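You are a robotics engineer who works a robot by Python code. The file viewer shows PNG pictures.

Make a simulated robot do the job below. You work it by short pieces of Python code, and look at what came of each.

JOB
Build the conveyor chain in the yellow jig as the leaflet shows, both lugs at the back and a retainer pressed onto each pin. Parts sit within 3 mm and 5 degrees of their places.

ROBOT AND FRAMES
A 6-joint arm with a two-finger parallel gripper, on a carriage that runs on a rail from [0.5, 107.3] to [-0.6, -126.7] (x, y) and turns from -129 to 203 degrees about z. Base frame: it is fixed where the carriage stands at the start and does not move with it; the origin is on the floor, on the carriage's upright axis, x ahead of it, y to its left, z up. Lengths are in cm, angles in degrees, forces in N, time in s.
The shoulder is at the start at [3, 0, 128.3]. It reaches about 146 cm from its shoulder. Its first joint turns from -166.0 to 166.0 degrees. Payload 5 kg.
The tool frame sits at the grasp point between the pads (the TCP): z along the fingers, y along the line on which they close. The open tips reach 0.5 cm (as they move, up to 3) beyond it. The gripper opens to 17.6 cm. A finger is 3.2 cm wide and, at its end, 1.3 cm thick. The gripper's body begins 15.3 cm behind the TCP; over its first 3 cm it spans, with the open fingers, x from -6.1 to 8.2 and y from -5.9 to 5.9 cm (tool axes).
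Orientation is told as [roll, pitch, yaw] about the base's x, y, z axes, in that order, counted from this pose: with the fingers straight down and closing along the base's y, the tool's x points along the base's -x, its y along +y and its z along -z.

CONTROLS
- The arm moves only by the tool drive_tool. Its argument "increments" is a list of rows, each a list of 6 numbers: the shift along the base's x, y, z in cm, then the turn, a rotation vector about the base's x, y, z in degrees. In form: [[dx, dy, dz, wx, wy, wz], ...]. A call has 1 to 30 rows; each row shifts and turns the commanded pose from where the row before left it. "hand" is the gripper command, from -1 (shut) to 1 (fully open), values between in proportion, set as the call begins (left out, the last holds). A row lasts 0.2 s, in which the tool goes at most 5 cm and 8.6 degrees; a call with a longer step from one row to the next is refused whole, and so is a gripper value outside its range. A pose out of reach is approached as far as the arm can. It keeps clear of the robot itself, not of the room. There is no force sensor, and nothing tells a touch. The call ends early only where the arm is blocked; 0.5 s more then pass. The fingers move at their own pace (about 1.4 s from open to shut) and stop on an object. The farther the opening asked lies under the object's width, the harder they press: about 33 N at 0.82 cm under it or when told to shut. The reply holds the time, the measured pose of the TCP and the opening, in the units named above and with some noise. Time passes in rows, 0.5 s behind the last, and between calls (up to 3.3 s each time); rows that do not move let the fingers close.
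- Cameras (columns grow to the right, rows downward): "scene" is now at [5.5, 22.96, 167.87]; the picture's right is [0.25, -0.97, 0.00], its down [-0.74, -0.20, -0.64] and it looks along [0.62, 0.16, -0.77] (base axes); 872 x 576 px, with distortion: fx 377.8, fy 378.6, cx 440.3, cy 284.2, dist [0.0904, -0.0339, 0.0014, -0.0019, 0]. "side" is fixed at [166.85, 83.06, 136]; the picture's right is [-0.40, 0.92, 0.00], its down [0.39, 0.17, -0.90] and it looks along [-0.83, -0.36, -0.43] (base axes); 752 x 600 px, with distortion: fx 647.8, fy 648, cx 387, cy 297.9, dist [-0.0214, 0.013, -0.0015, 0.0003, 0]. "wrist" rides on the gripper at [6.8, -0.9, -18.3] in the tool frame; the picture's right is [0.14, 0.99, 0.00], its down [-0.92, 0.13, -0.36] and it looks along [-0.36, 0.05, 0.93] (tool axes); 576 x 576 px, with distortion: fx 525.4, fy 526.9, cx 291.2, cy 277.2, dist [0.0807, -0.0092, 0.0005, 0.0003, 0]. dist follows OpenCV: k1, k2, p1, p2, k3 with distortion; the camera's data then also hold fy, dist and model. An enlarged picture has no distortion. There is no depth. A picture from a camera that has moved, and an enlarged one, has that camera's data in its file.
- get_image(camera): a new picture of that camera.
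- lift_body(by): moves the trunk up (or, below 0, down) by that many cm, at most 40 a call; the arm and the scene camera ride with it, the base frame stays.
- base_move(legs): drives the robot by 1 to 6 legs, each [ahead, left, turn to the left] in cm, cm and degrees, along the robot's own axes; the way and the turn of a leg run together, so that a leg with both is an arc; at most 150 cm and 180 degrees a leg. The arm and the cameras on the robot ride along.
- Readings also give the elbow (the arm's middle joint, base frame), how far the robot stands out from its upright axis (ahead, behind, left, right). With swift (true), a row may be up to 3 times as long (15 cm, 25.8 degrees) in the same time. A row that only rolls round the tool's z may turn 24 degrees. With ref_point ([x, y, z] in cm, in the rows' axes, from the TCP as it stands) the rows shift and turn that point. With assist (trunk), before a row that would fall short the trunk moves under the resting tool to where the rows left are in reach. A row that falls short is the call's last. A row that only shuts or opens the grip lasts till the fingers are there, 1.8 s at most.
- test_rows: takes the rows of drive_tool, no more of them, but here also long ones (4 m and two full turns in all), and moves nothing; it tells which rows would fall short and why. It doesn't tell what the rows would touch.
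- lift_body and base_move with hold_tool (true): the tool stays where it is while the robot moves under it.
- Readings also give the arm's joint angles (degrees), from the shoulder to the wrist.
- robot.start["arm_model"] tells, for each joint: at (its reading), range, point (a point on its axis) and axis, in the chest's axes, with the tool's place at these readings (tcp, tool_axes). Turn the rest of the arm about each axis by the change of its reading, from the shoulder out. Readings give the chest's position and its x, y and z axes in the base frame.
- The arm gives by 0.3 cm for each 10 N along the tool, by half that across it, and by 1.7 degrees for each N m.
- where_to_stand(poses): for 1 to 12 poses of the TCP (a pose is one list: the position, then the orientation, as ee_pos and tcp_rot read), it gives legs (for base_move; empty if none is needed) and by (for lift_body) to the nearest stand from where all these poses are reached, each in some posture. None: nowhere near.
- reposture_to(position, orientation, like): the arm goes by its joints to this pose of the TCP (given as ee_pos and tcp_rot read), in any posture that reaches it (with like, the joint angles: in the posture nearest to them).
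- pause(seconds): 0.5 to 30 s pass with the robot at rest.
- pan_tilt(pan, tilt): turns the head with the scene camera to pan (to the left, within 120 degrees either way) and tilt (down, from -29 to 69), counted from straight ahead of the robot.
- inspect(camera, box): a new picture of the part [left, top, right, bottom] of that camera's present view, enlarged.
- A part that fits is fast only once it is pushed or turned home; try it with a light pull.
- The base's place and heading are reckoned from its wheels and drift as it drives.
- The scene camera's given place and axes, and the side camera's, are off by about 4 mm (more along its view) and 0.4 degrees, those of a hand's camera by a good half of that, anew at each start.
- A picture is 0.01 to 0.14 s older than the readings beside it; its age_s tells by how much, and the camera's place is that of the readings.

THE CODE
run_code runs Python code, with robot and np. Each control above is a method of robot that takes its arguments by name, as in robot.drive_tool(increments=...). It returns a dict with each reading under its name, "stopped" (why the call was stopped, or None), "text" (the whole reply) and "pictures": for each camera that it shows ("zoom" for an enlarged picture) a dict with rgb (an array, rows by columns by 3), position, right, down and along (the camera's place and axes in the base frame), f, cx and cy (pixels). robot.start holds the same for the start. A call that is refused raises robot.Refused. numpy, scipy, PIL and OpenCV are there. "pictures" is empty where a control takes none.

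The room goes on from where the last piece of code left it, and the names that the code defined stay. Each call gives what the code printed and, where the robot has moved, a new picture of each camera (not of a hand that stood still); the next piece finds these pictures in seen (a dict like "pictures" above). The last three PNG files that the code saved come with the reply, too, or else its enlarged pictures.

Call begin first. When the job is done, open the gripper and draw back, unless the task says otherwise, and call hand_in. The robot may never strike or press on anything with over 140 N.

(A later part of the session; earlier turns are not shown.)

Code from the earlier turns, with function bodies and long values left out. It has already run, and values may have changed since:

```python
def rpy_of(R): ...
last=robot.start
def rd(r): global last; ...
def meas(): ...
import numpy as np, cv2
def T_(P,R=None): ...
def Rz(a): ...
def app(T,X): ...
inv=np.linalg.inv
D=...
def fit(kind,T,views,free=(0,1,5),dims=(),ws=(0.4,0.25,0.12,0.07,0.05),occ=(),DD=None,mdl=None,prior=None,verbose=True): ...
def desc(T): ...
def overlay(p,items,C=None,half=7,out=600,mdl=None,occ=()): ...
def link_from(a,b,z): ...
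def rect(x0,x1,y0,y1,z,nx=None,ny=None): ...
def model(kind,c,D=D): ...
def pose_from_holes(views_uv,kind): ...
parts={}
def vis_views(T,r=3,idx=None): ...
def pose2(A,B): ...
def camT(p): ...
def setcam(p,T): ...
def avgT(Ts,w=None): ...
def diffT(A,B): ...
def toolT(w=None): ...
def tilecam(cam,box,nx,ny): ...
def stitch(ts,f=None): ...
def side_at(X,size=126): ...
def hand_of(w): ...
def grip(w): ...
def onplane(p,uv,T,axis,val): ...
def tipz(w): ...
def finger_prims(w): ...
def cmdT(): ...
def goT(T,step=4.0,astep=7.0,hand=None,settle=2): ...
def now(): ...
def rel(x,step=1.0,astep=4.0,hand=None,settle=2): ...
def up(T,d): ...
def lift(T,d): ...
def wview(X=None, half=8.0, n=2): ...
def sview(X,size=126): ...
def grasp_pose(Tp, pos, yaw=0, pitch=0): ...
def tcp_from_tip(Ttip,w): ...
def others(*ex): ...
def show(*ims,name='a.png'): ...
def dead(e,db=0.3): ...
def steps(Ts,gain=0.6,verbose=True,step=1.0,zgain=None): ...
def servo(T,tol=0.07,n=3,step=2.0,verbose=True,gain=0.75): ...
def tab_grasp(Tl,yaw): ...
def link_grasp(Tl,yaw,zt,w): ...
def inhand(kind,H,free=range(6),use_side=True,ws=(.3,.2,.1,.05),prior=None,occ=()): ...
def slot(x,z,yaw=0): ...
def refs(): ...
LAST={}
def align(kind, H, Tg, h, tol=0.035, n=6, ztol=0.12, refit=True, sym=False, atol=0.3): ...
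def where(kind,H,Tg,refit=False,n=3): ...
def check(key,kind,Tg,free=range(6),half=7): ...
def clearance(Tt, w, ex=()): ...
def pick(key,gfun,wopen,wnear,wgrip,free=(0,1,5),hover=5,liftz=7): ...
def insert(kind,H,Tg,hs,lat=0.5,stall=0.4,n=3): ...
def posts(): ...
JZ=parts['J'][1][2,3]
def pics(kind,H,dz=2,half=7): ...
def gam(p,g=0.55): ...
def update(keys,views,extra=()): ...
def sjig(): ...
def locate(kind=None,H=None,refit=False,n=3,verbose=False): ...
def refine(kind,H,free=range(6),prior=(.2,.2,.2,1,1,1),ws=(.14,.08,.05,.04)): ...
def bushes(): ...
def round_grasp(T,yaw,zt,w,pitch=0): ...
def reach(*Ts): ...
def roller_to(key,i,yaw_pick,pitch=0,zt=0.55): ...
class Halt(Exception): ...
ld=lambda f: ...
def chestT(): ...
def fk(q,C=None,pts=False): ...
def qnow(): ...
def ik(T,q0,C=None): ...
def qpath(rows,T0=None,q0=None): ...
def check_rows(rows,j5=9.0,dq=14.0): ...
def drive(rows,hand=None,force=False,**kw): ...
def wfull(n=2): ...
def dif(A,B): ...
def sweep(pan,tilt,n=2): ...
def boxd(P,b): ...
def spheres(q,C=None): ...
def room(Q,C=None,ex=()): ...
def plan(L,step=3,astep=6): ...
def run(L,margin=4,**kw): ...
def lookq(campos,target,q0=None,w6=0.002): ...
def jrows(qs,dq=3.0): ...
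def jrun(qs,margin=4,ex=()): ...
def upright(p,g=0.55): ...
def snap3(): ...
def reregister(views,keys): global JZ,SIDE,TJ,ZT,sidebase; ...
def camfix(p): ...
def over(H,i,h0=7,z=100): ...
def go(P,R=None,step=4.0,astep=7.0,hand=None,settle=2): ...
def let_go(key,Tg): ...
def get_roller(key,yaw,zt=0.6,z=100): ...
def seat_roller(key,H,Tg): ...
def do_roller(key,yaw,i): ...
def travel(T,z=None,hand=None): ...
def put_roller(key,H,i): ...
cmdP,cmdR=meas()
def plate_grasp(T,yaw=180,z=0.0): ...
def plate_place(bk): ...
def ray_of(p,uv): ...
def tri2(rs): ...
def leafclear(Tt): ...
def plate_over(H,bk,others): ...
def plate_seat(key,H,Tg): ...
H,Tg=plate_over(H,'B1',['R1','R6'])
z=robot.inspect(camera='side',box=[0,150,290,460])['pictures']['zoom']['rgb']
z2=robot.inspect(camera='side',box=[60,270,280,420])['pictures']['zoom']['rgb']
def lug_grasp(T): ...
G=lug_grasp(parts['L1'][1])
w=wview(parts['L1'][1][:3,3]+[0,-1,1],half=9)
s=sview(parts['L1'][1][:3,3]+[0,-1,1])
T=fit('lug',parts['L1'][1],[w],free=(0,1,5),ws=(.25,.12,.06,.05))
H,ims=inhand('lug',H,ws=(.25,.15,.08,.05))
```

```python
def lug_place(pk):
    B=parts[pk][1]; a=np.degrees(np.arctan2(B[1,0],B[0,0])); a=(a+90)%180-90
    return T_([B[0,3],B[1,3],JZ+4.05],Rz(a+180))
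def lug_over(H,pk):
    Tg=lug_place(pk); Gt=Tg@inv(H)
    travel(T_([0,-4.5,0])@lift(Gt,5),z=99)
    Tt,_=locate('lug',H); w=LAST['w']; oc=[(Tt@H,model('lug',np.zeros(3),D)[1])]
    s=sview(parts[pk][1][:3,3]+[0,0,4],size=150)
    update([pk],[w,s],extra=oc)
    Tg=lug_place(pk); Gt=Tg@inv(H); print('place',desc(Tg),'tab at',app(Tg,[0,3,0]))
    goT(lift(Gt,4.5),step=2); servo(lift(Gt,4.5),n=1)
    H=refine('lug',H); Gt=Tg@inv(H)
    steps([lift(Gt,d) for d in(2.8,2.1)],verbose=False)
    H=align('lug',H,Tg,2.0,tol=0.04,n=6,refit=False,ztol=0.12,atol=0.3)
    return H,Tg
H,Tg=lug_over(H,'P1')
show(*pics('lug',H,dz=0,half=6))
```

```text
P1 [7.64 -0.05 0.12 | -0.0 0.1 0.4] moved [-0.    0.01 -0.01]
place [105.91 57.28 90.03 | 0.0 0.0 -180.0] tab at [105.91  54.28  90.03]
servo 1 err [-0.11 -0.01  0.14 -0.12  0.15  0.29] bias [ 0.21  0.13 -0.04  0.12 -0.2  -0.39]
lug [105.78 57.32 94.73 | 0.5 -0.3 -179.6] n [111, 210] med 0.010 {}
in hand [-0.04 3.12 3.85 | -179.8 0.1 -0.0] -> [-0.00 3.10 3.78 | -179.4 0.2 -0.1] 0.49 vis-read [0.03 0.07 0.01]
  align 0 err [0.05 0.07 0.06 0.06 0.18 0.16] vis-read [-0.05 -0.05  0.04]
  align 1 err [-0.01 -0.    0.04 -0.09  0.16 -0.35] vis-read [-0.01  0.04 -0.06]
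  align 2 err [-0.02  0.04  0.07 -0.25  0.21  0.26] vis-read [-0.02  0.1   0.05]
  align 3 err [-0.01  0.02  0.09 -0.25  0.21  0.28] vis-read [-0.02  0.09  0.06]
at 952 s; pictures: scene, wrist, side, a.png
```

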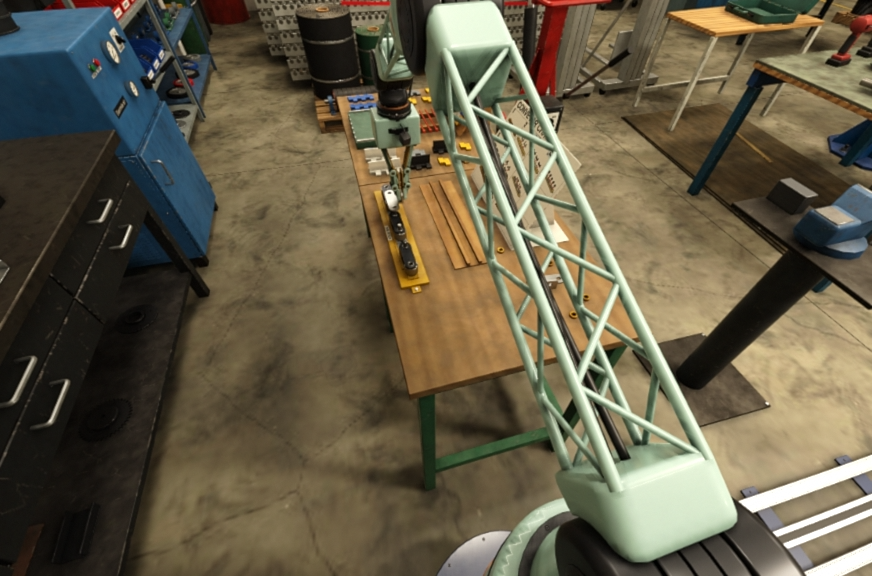

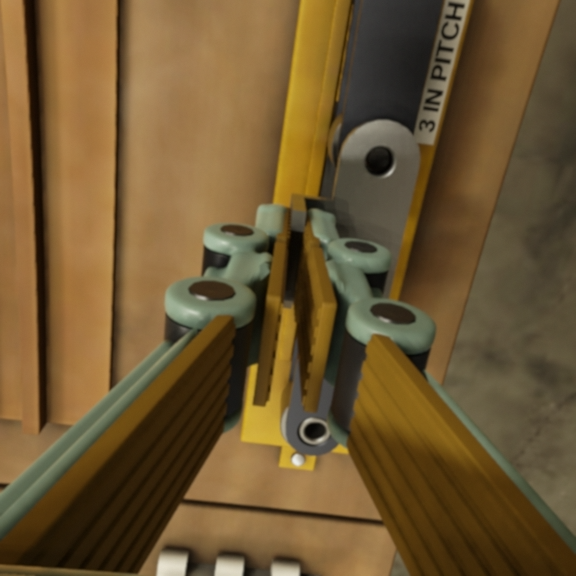

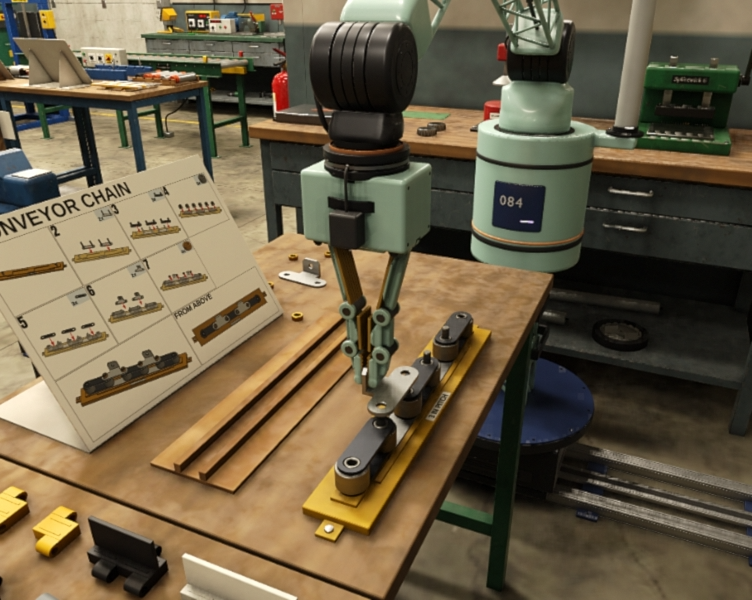

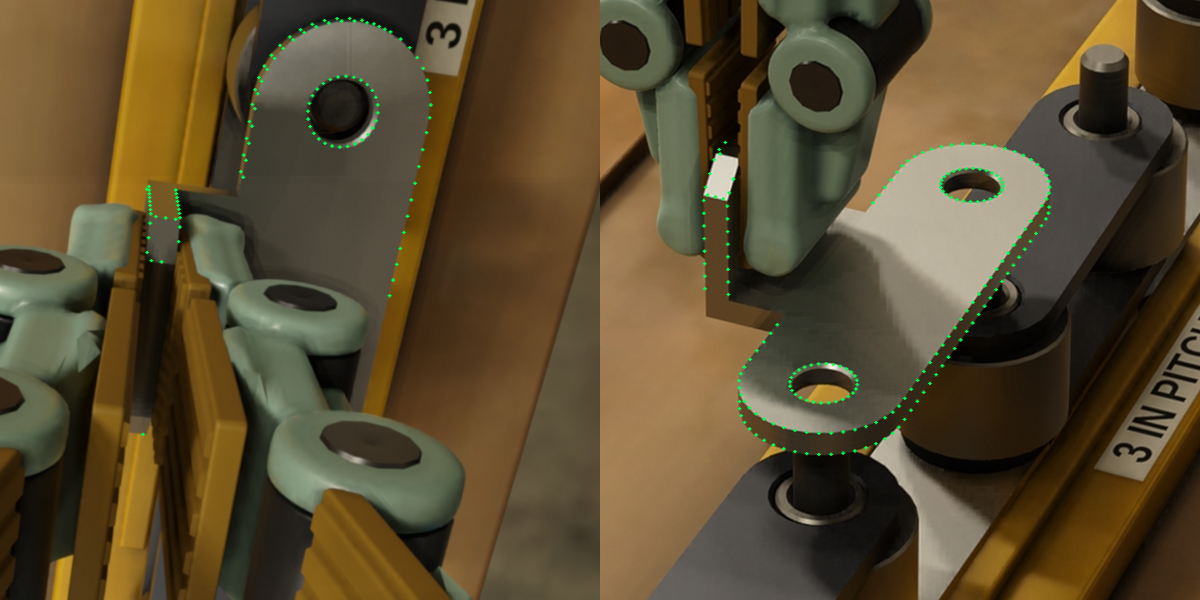

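```python
ok,e=insert('lug',H,Tg,[1.5,1.1,0.5,0.03],stall=0.3); print(ok,e)
H2=refine('lug',H)
show(*pics('lug',H,dz=0,half=6))
```

```text
insert 1.5 part-place [-0.01  0.02  1.57 -0.07  0.3   0.14] push 0.06
  insert 1.1 part-place [-0.07  0.03  1.03 -0.01  0.2  -0.01] push -0.01
  insert 0.5 part-place [ 0.   -0.01  0.53 -0.06  0.25  0.12] push 0.02
  insert 0.03 part-place [-0.   -0.01  0.02 -0.17  0.18  0.21] push 0.01
True [-0.   -0.01  0.02 -0.17  0.18  0.21]
lug [105.95 57.29 90.07 | -0.4 -0.1 -179.9] n [98, 187] med 0.005 {}
in hand [-0.00 3.10 3.78 | -179.4 0.2 -0.1] -> [-0.01 3.10 3.68 | 180.0 0.2 0.0] 0.49 vis-read [-0.01 -0.02 -0.09]
at 956 s; pictures: scene, wrist, side, a.png
```

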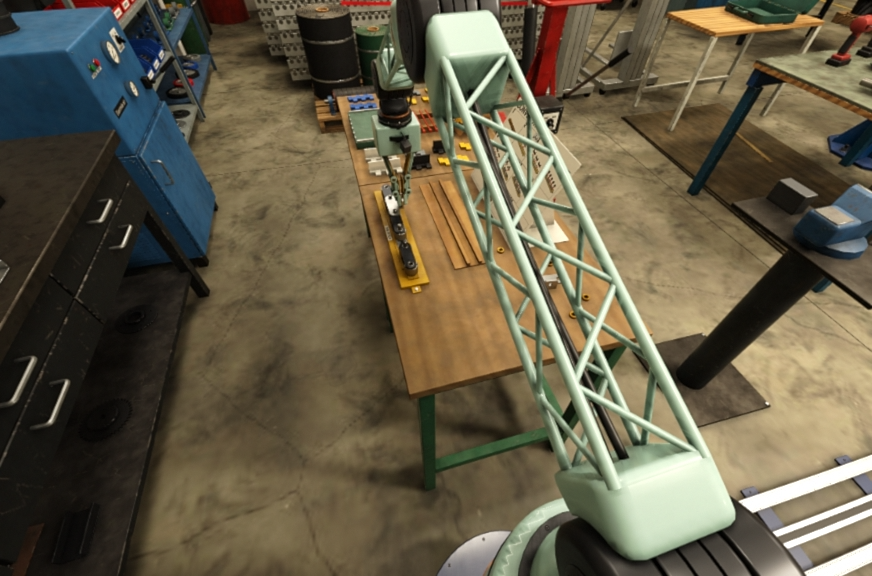

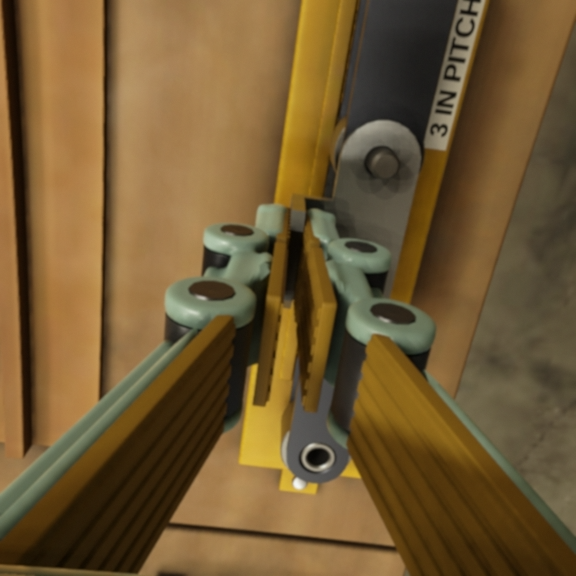

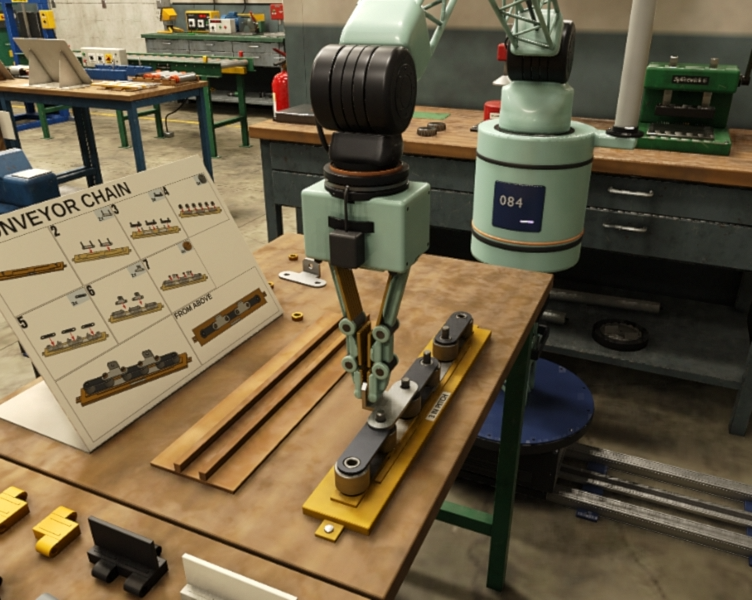

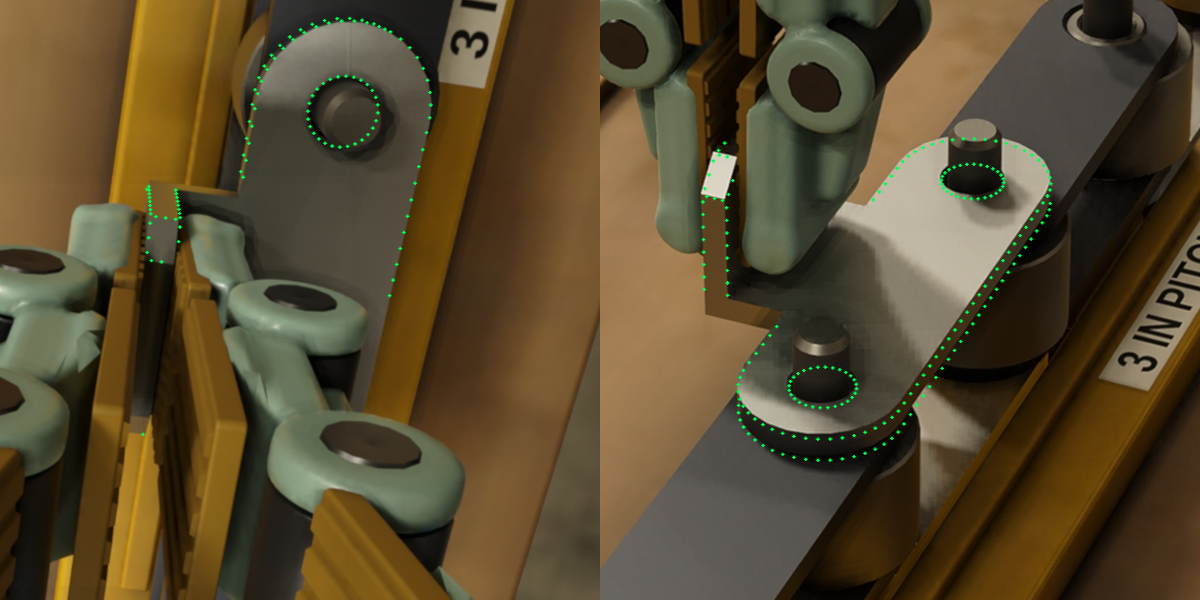

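```python
grip(1.2); grip(2.2); rel([0,0,6],step=1.5)
ims=check('L1','lug',Tg)
G=lug_grasp(parts['L2'][1]); print(rpy_of(G[:3,:3]),clearance(G,2.6,['L2']),ik(G,qnow()))
print('max x of hand', app(G,np.array([[x,y,z] for x in(-6.1,11) for y in(-7,7) for z in(-15,-30)]))[:,0].max())
show(*ims)
```

```text
lug [105.95 57.27 90.01 | 0.2 -0.0 179.9] n [173, 221] med 0.006 {}
L1 in jig frame [7.68 -0.06 4.04 | 0.2 0.0 -179.8] vs place [ 0.05 -0.01 -0.02 -0.2   0.   -0.16]
[ -0.04   0.01 -98.22] [(4.03, 'T3'), (4.74, 'T1'), (5.45, 'T2')] (array([ 24.84,  45.34, 117.21,  -0.01,  17.49,  72.69]), np.float64(2.2056664462866138e-05))
max x of hand 72.85752428284982
at 959 s; pictures: scene, wrist, side, a.png
```

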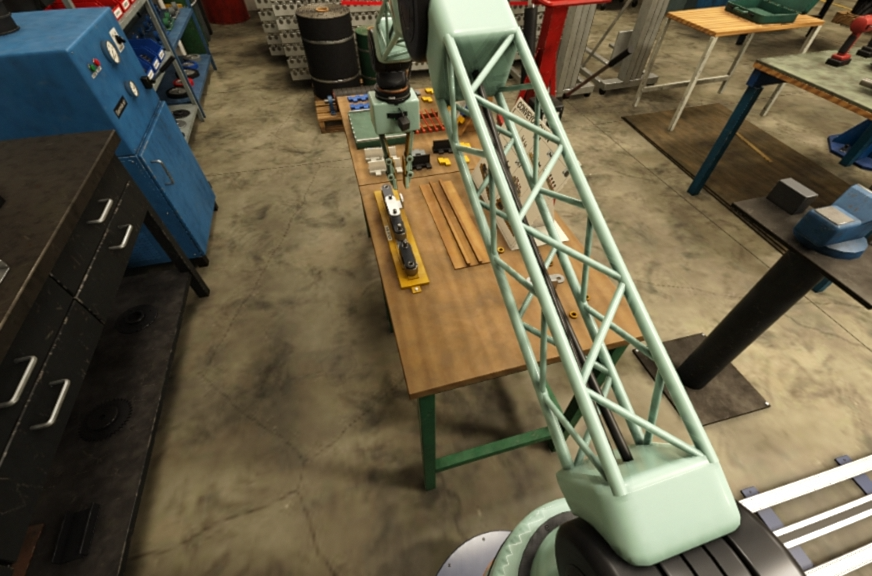

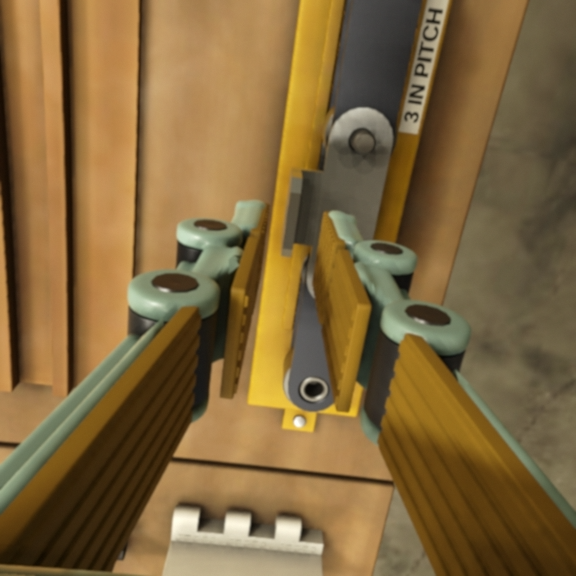

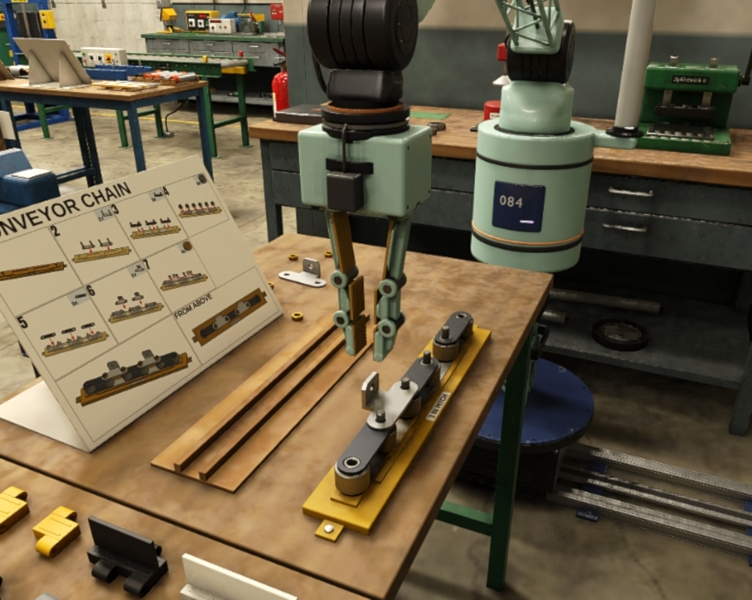

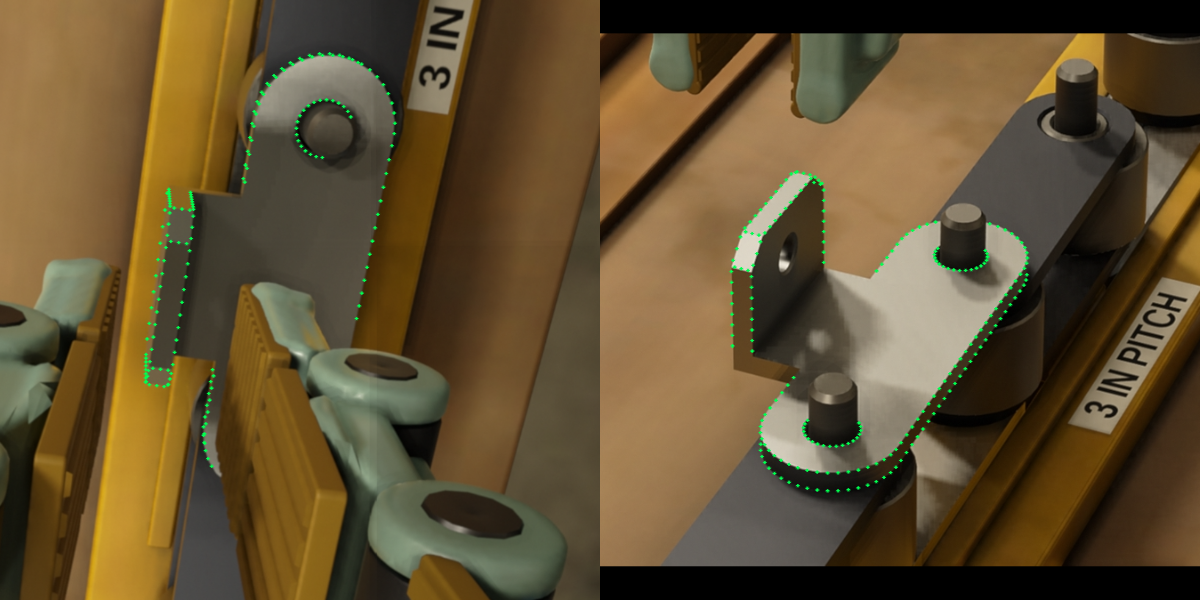

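```python
go([cmdP[0],cmdP[1],102],step=2); go([72,46,102],[0,0,-30])
r=rd(robot.lift_body(by=-11,hold_tool=True)); print(r['stopped'], r['ee_pos']); cmdP,cmdR=meas(); print(qnow())
go([66,34,101],[0,0,-80])
travel(up(G,6),z=101,hand=hand_of(2.6)); servo(up(G,6),n=1); print(qnow())
w=wview(parts['L2'][1][:3,3]+[-1,0,1],half=9); s=sview(parts['L2'][1][:3,3]+[-1,0,1])
T=fit('lug',parts['L2'][1],[w],free=(0,1,5),ws=(.25,.12,.06,.05)); Ts=fit('lug',T,[w,s],free=range(6),ws=(.12,.06,.05))
show(overlay(w,[('lug',T)],half=7),overlay(s,[('lug',T)],half=7))
```

```text
None [71.82, 45.85, 102.06]
[  3.7  28.  110.9  -0.2  41.3  25.4]
servo 1 err [-0.02  0.11  0.02 -0.12 -0.09 -0.07] bias [ 0.14 -0.09 -0.05  0.12  0.09  0.07]
[ 24.7  32.2 115.1  -0.1  32.5  72.9]
lug [67.38 21.68 84.92 | 0.0 -0.0 81.9] n [186] med 0.008 {}
lug [67.37 21.70 84.92 | 0.2 -0.0 81.7] n [186, 246] med 0.013 {}
at 970 s; pictures: scene, wrist, side, a.png
```

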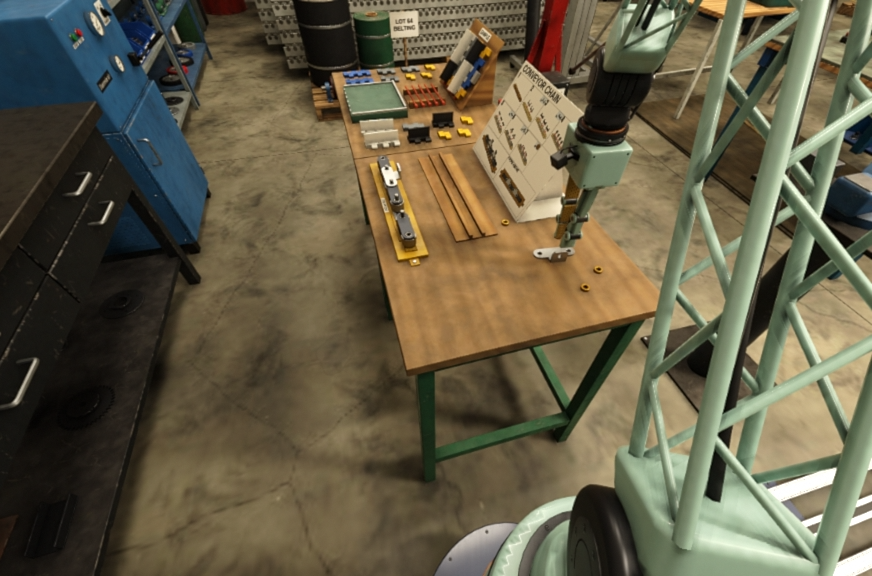

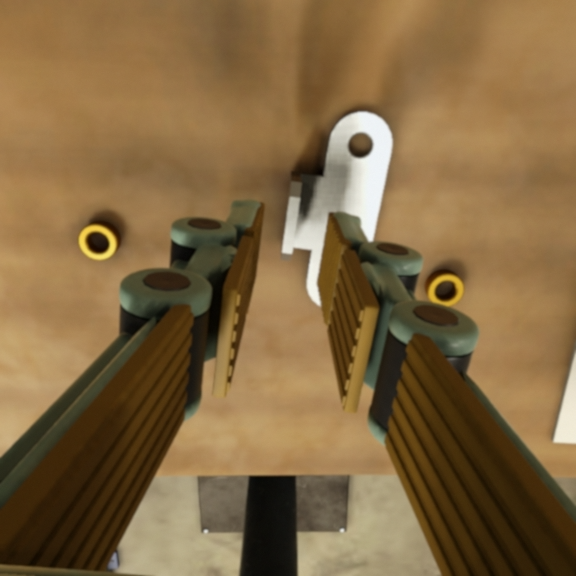

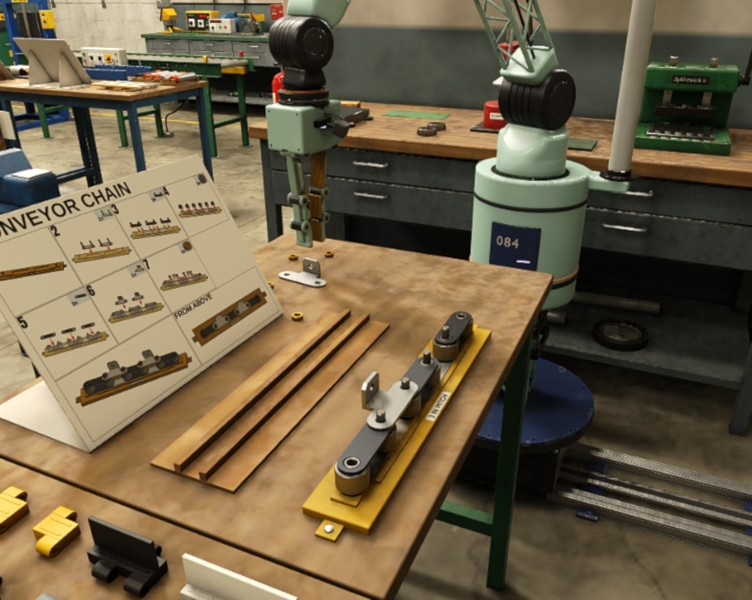

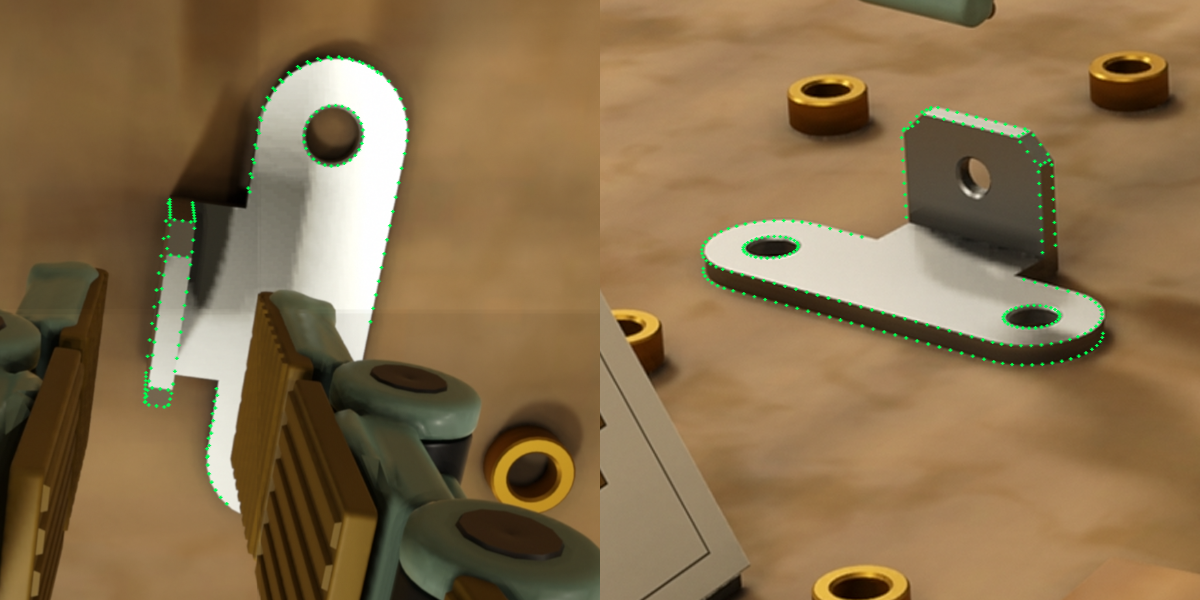

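```python
parts['L2'][1]=T
TRAVZ=93
try: H=pick('L2',lug_grasp,2.6,1.2,0,hover=5,liftz=10)
finally: TRAVZ=101
assert abs(last['grip_width']-0.5)<0.12
H,ims=inhand('lug',H,ws=(.25,.15,.08,.05),prior=(.2,.2,.2,1,1,1))
go([68,42,100],[0,0,-40],step=3,astep=6)
H,Tg=lug_over(H,'P2')
show(*pics('lug',H,dz=0,half=6))
```

```text
tool [ -0.04   0.01 -98.13] clear [(3.99, 'T3'), (4.74, 'T1'), (5.39, 'T2')]
servo 1 err [-0.03  0.04  0.03 -0.08 -0.06 -0.13] bias [ 0.13 -0.12 -0.    0.08  0.06  0.13]
lug [67.37 21.67 84.92 | 0.0 -0.0 81.9] n [185] med 0.008 {}
servo 2 err [ 0.06  0.06  0.   -0.09 -0.09  0.36] bias [ 0.07 -0.22 -0.06  0.09  0.09 -0.3 ]
width 0.48 [ 0.07  0.05 -0.02 -0.1  -0.16  0.34]
lug [67.24 21.54 94.94 | 0.7 -0.1 81.8] n [115, 202] med 0.007 {}
in hand [-0.07 3.00 3.72 | -179.8 0.1 0.3] -> [-0.04 3.05 3.73 | -179.2 0.2 0.5] 0.48
   P2 [-7.64 0.03 0.13 | -0.0 -0.0 -0.1] moved [-0.02  0.    0.17]
place [90.63 57.44 90.03 | 0.0 0.0 179.6] tab at [90.61 54.44 90.03]
servo 1 err [ 0.07  0.11  0.04  0.3  -0.01 -0.06] bias [ 0.13 -0.22  0.03 -0.42  0.01  0.06]
lug [90.73 57.65 94.61 | -0.3 0.2 -179.9] n [108, 209] med 0.006 {}
in hand [-0.04 3.05 3.73 | -179.2 0.2 0.5] -> [-0.04 3.09 3.73 | -179.3 0.0 -0.1] 0.48 vis-read [0.02 0.03 0.02]
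  align 0 err [ 0.04  0.01  0.21  0.19 -0.22  0.06] vis-read [-0.04  0.06 -0.03]
  align 1 err [ 0.05  0.    0.05  0.23 -0.22  0.06] vis-read [ 0.02 -0.02  0.01]
  align 2 err [ 0.06  0.   -0.01  0.22 -0.22  0.06] vis-read [-0.01 -0.01  0.1 ]
  align 3 err [-0.05 -0.07  0.05  0.27 -0.32  0.07] vis-read [-0.02 -0.03 -0.09]
  align 4 err [ 0.07 -0.   -0.04  0.15 -0.17  0.07] vis-read [-0.02  0.01  0.02]
  align 5 err [-0.06 -0.07 -0.08  0.08 -0.13  0.07] vis-read [-0.01  0.08 -0.03]
  align 6 err [-0.03  0.03 -0.05  0.08 -0.12  0.07] vis-read [0.02 0.03 0.08]
at 995 s; pictures: scene, wrist, side, a.png
```

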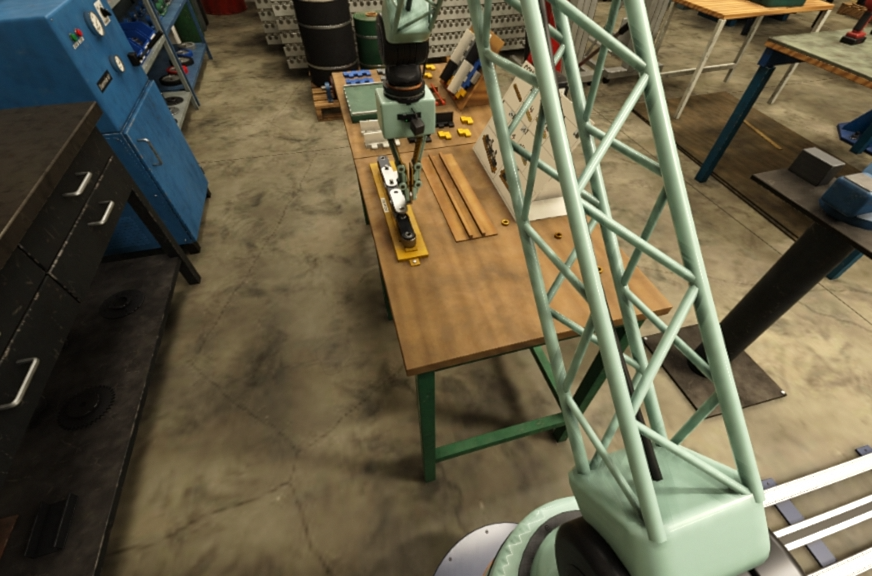

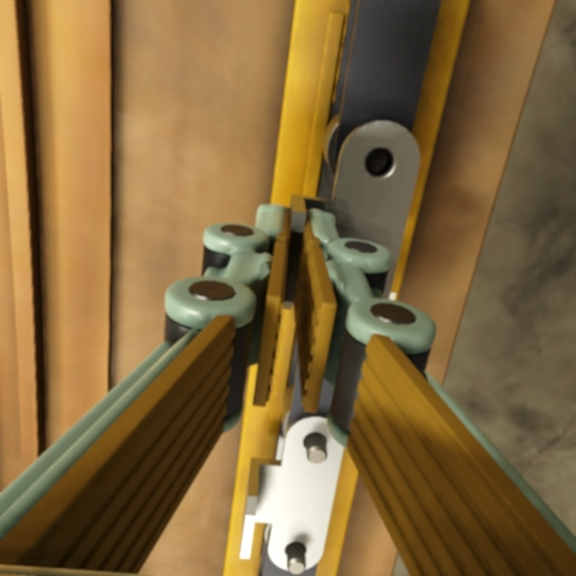

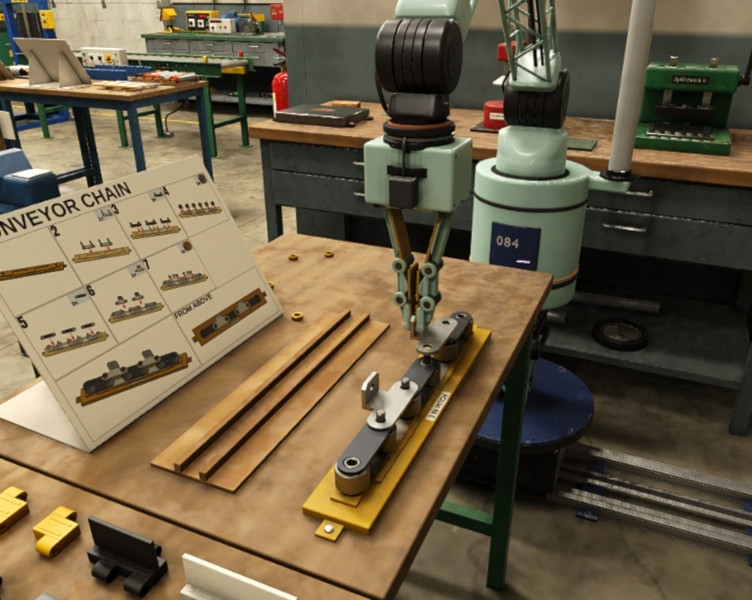

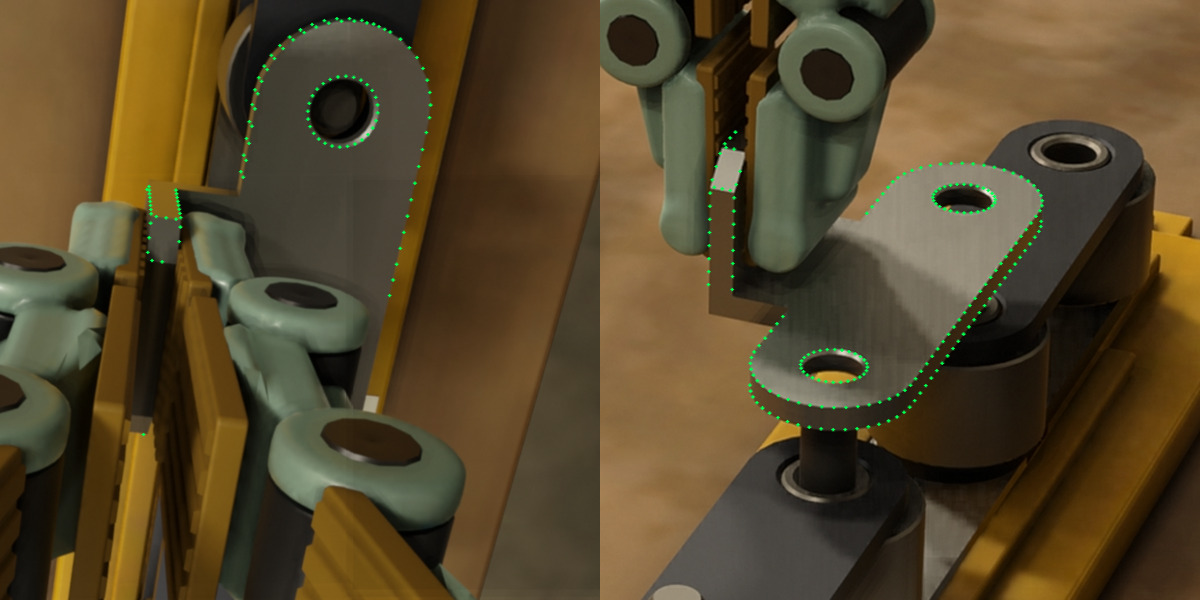

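```python
ok,e=insert('lug',H,Tg,[1.5,1.1,0.5,0.03],stall=0.3); print(ok,e)
H2=refine('lug',H); d=diffT(H2,H); print(d)
if ok and np.abs(d[3:]).max()<1.5 and abs(d[2])<0.2:
    grip(1.2); grip(2.2); rel([0,0,6],step=1.5)
    show(*check('L2','lug',Tg))
else: show(*pics('lug',H,dz=0,half=6))
```

```text
insert 1.5 part-place [ 0.    0.06  1.47  0.03 -0.11  0.07] push -0.03
  insert 1.1 part-place [ 0.03  0.05  1.07  0.07 -0.11  0.05] push -0.06
  insert 0.5 part-place [ 0.05  0.05  0.53  0.01 -0.15  0.06] push -0.02
  insert 0.03 part-place [ 0.02 -0.03  0.01  0.12 -0.06  0.07] push -0.05
True [ 0.02 -0.03  0.01  0.12 -0.06  0.07]
lug [90.65 57.41 90.04 | -0.4 -0.0 179.6] n [101, 190] med 0.006 {}
in hand [-0.04 3.09 3.73 | -179.3 0.0 -0.1] -> [-0.04 3.09 3.71 | -179.5 0.1 0.0] 0.48 vis-read [0.03 0.01 0.03]
[ 0.    0.   -0.02 -0.27  0.09  0.06]
lug [90.65 57.41 90.02 | 0.2 -0.0 179.6] n [176, 224] med 0.007 {}
L2 in jig frame [-7.62 -0.00 4.04 | 0.2 -0.0 179.9] vs place [ 0.02 -0.03 -0.01 -0.21  0.04 -0.02]
at 1002 s; pictures: scene, wrist, side, a.png
```

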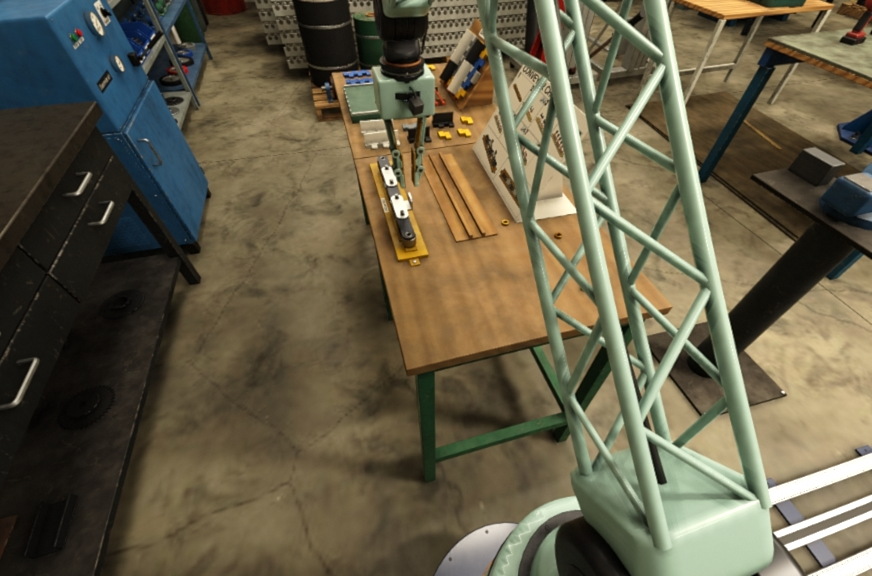

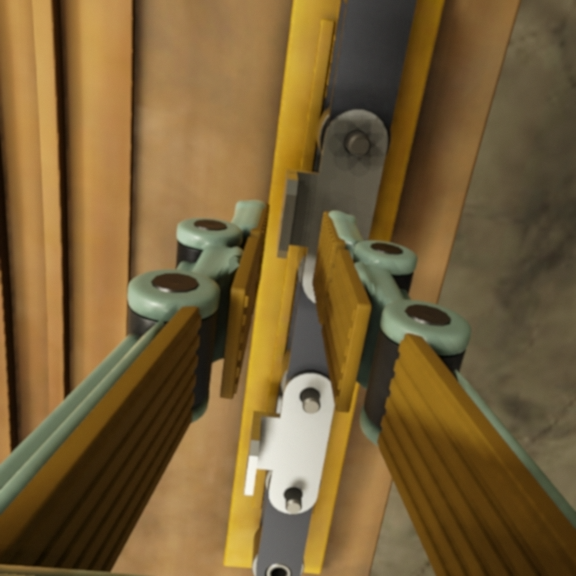

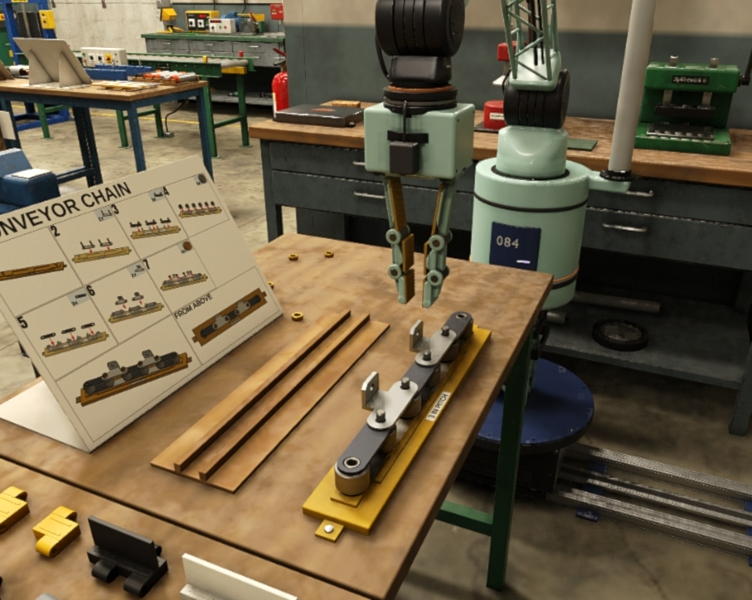

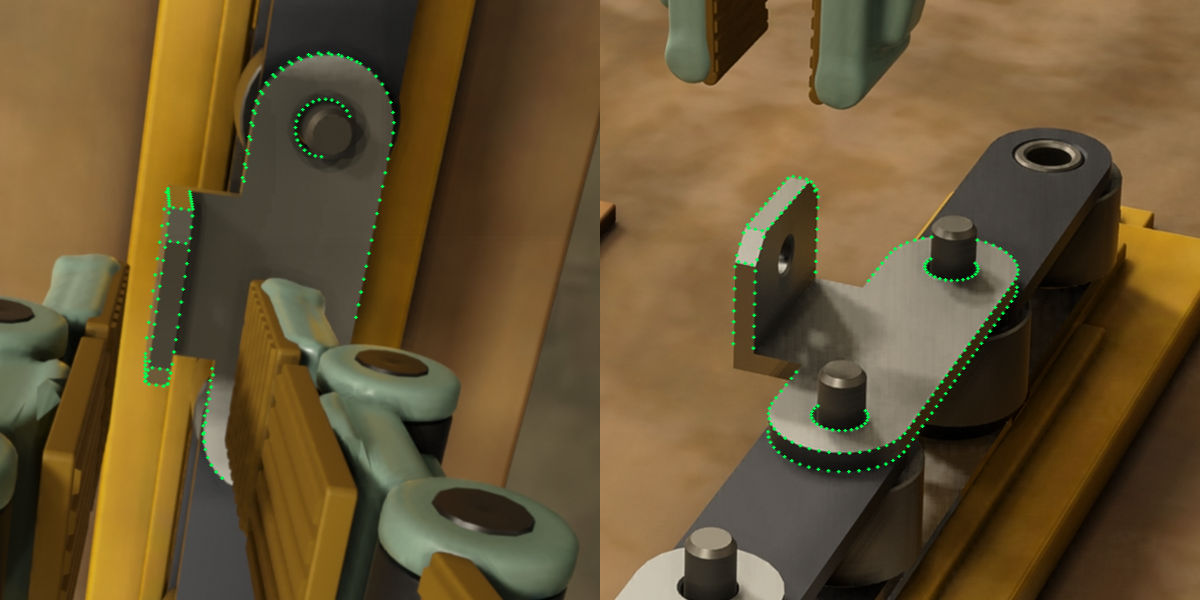

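```python
def ret_grasp(T,yaw=0,zt=0.18): return round_grasp(T,yaw,zt,2.0)
G=ret_grasp(parts['T1'][1]); print(clearance(G,3.4,['T1']),ik(G,qnow()))
go([cmdP[0],cmdP[1],101],step=2); go([70,42,101],[0,0,0],hand=hand_of(3.4))
travel(up(G,4),z=100); servo(up(G,4),n=1)
C=parts['T1'][1][:3,3]+[0,0,0.5]
w=wview(C,half=2.5); s=sview(C,size=64)
T=fit('ret',parts['T1'][1],[w],free=(0,1),ws=(.25,.12,.06,.05))
show(overlay(w,[],C=C,half=1.8),overlay(s,[],C=C,half=1.8),overlay(w,[('ret',T)],C=C,half=1.8))
```

```text
[(2.47, 'T2'), (9.0, 'B1'), (9.0, 'B2')] (array([ 30.41,  33.56, 127.14,  -0.03,  19.3 , -31.07]), np.float64(0.001821646521378284))
servo 1 err [ 0.09  0.13 -0.06 -0.07  0.24  0.12] bias [-0.06 -0.38 -0.01 -0.11 -0.24 -0.12]
ret [54.11 20.59 84.93 | 0.0 0.0 -0.1] n [120] med 0.009 {}
at 1009 s; pictures: scene, wrist, side, a.png
```

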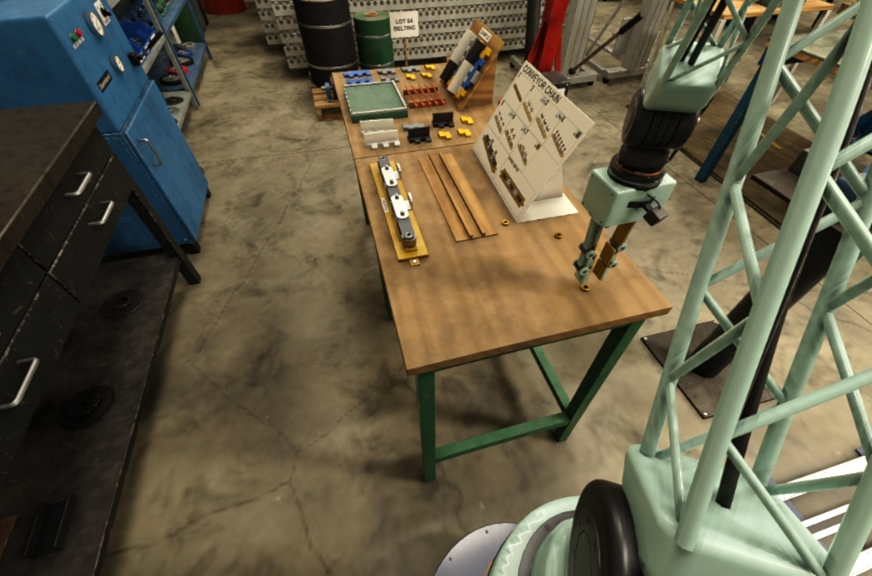

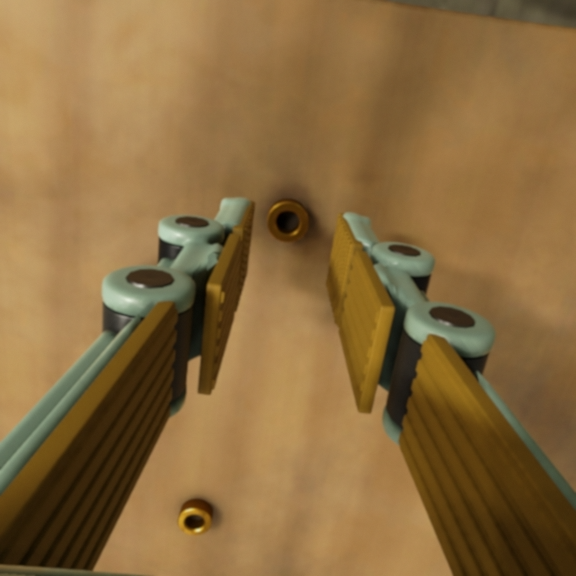

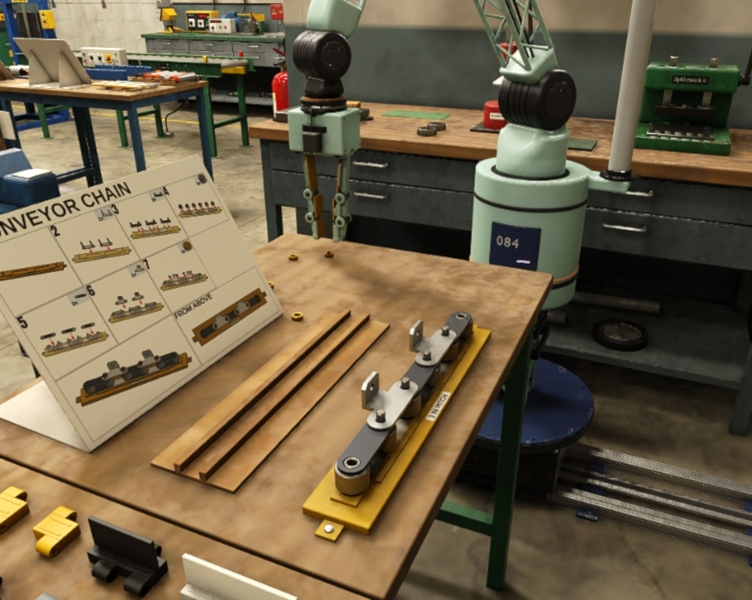

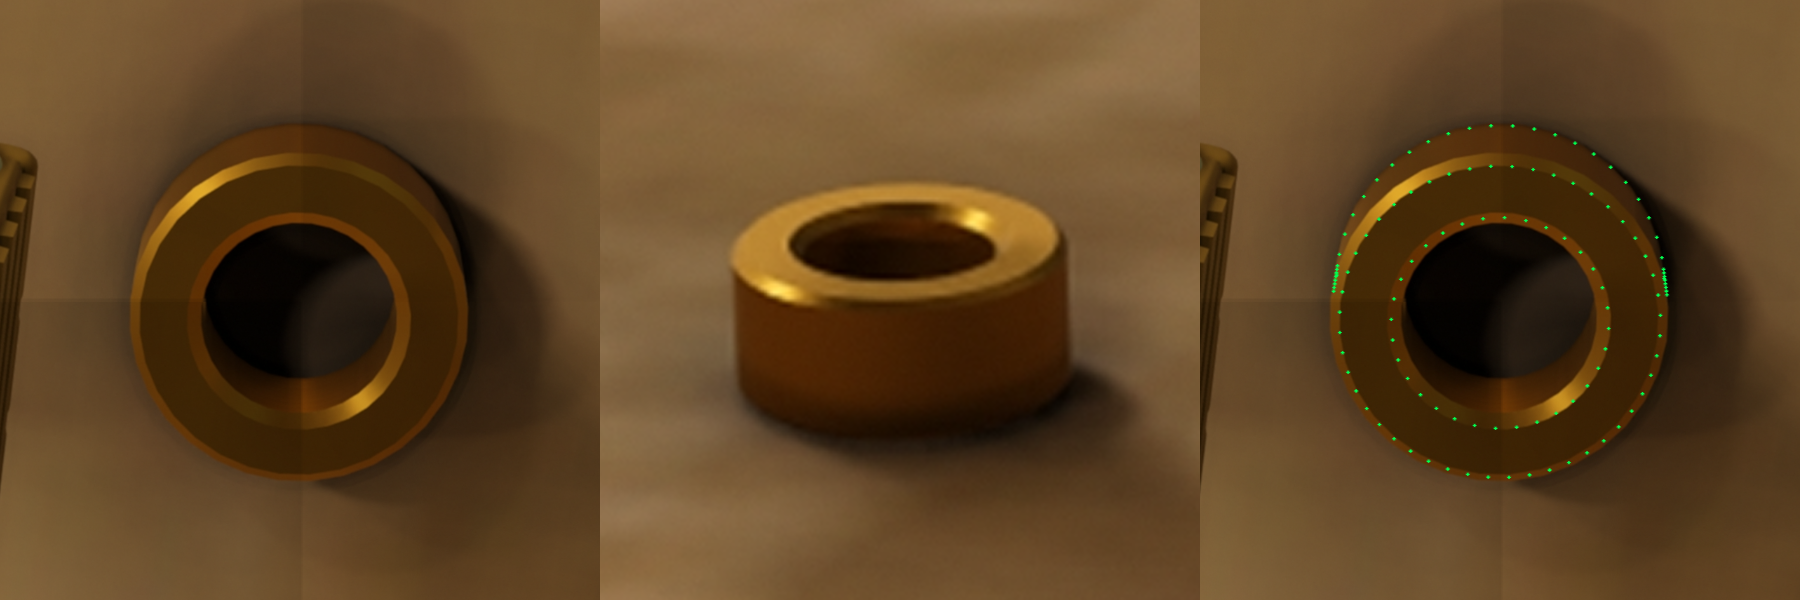

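```python
D['re_in']=0.655
parts['T1'][1]=T
TRAVZ=90
try: H=pick('T1',ret_grasp,3.4,2.4,0.6,free=(0,1),hover=3.5,liftz=10)
finally: TRAVZ=101
H,ims=inhand('ret',H,free=range(5),ws=(.15,.08,.05,.03),prior=(.2,.2,.2,.5,.5,.01)); show(*ims)
```

```text
tool [0. 0. 0.] clear [(2.47, 'T2'), (9.0, 'B1'), (9.0, 'B2')]
servo 1 err [ 0.02  0.06  0.06 -0.09  0.21  0.04] bias [ 0.11 -0.23 -0.03 -0.07 -0.21 -0.04]
ret [54.11 20.48 84.93 | 0.0 0.0 -0.1] n [119] med 0.014 {}
servo 2 err [-0.12  0.   -0.02 -0.16  0.19  0.07] bias [ 0.22 -0.26  0.01 -0.   -0.28 -0.07]
width 2.03 [-0.12  0.   -0.02 -0.16  0.19  0.07]
ret [54.13 20.58 94.96 | 2.4 0.2 -0.1] n [102, 63] med 0.010 {}
in hand [-0.13 0.01 3.05 | -179.8 0.2 -179.9] -> [-0.07 0.09 3.05 | -177.5 0.1 -179.9] 2.03
at 1021 s; pictures: scene, wrist, side, a.png
```

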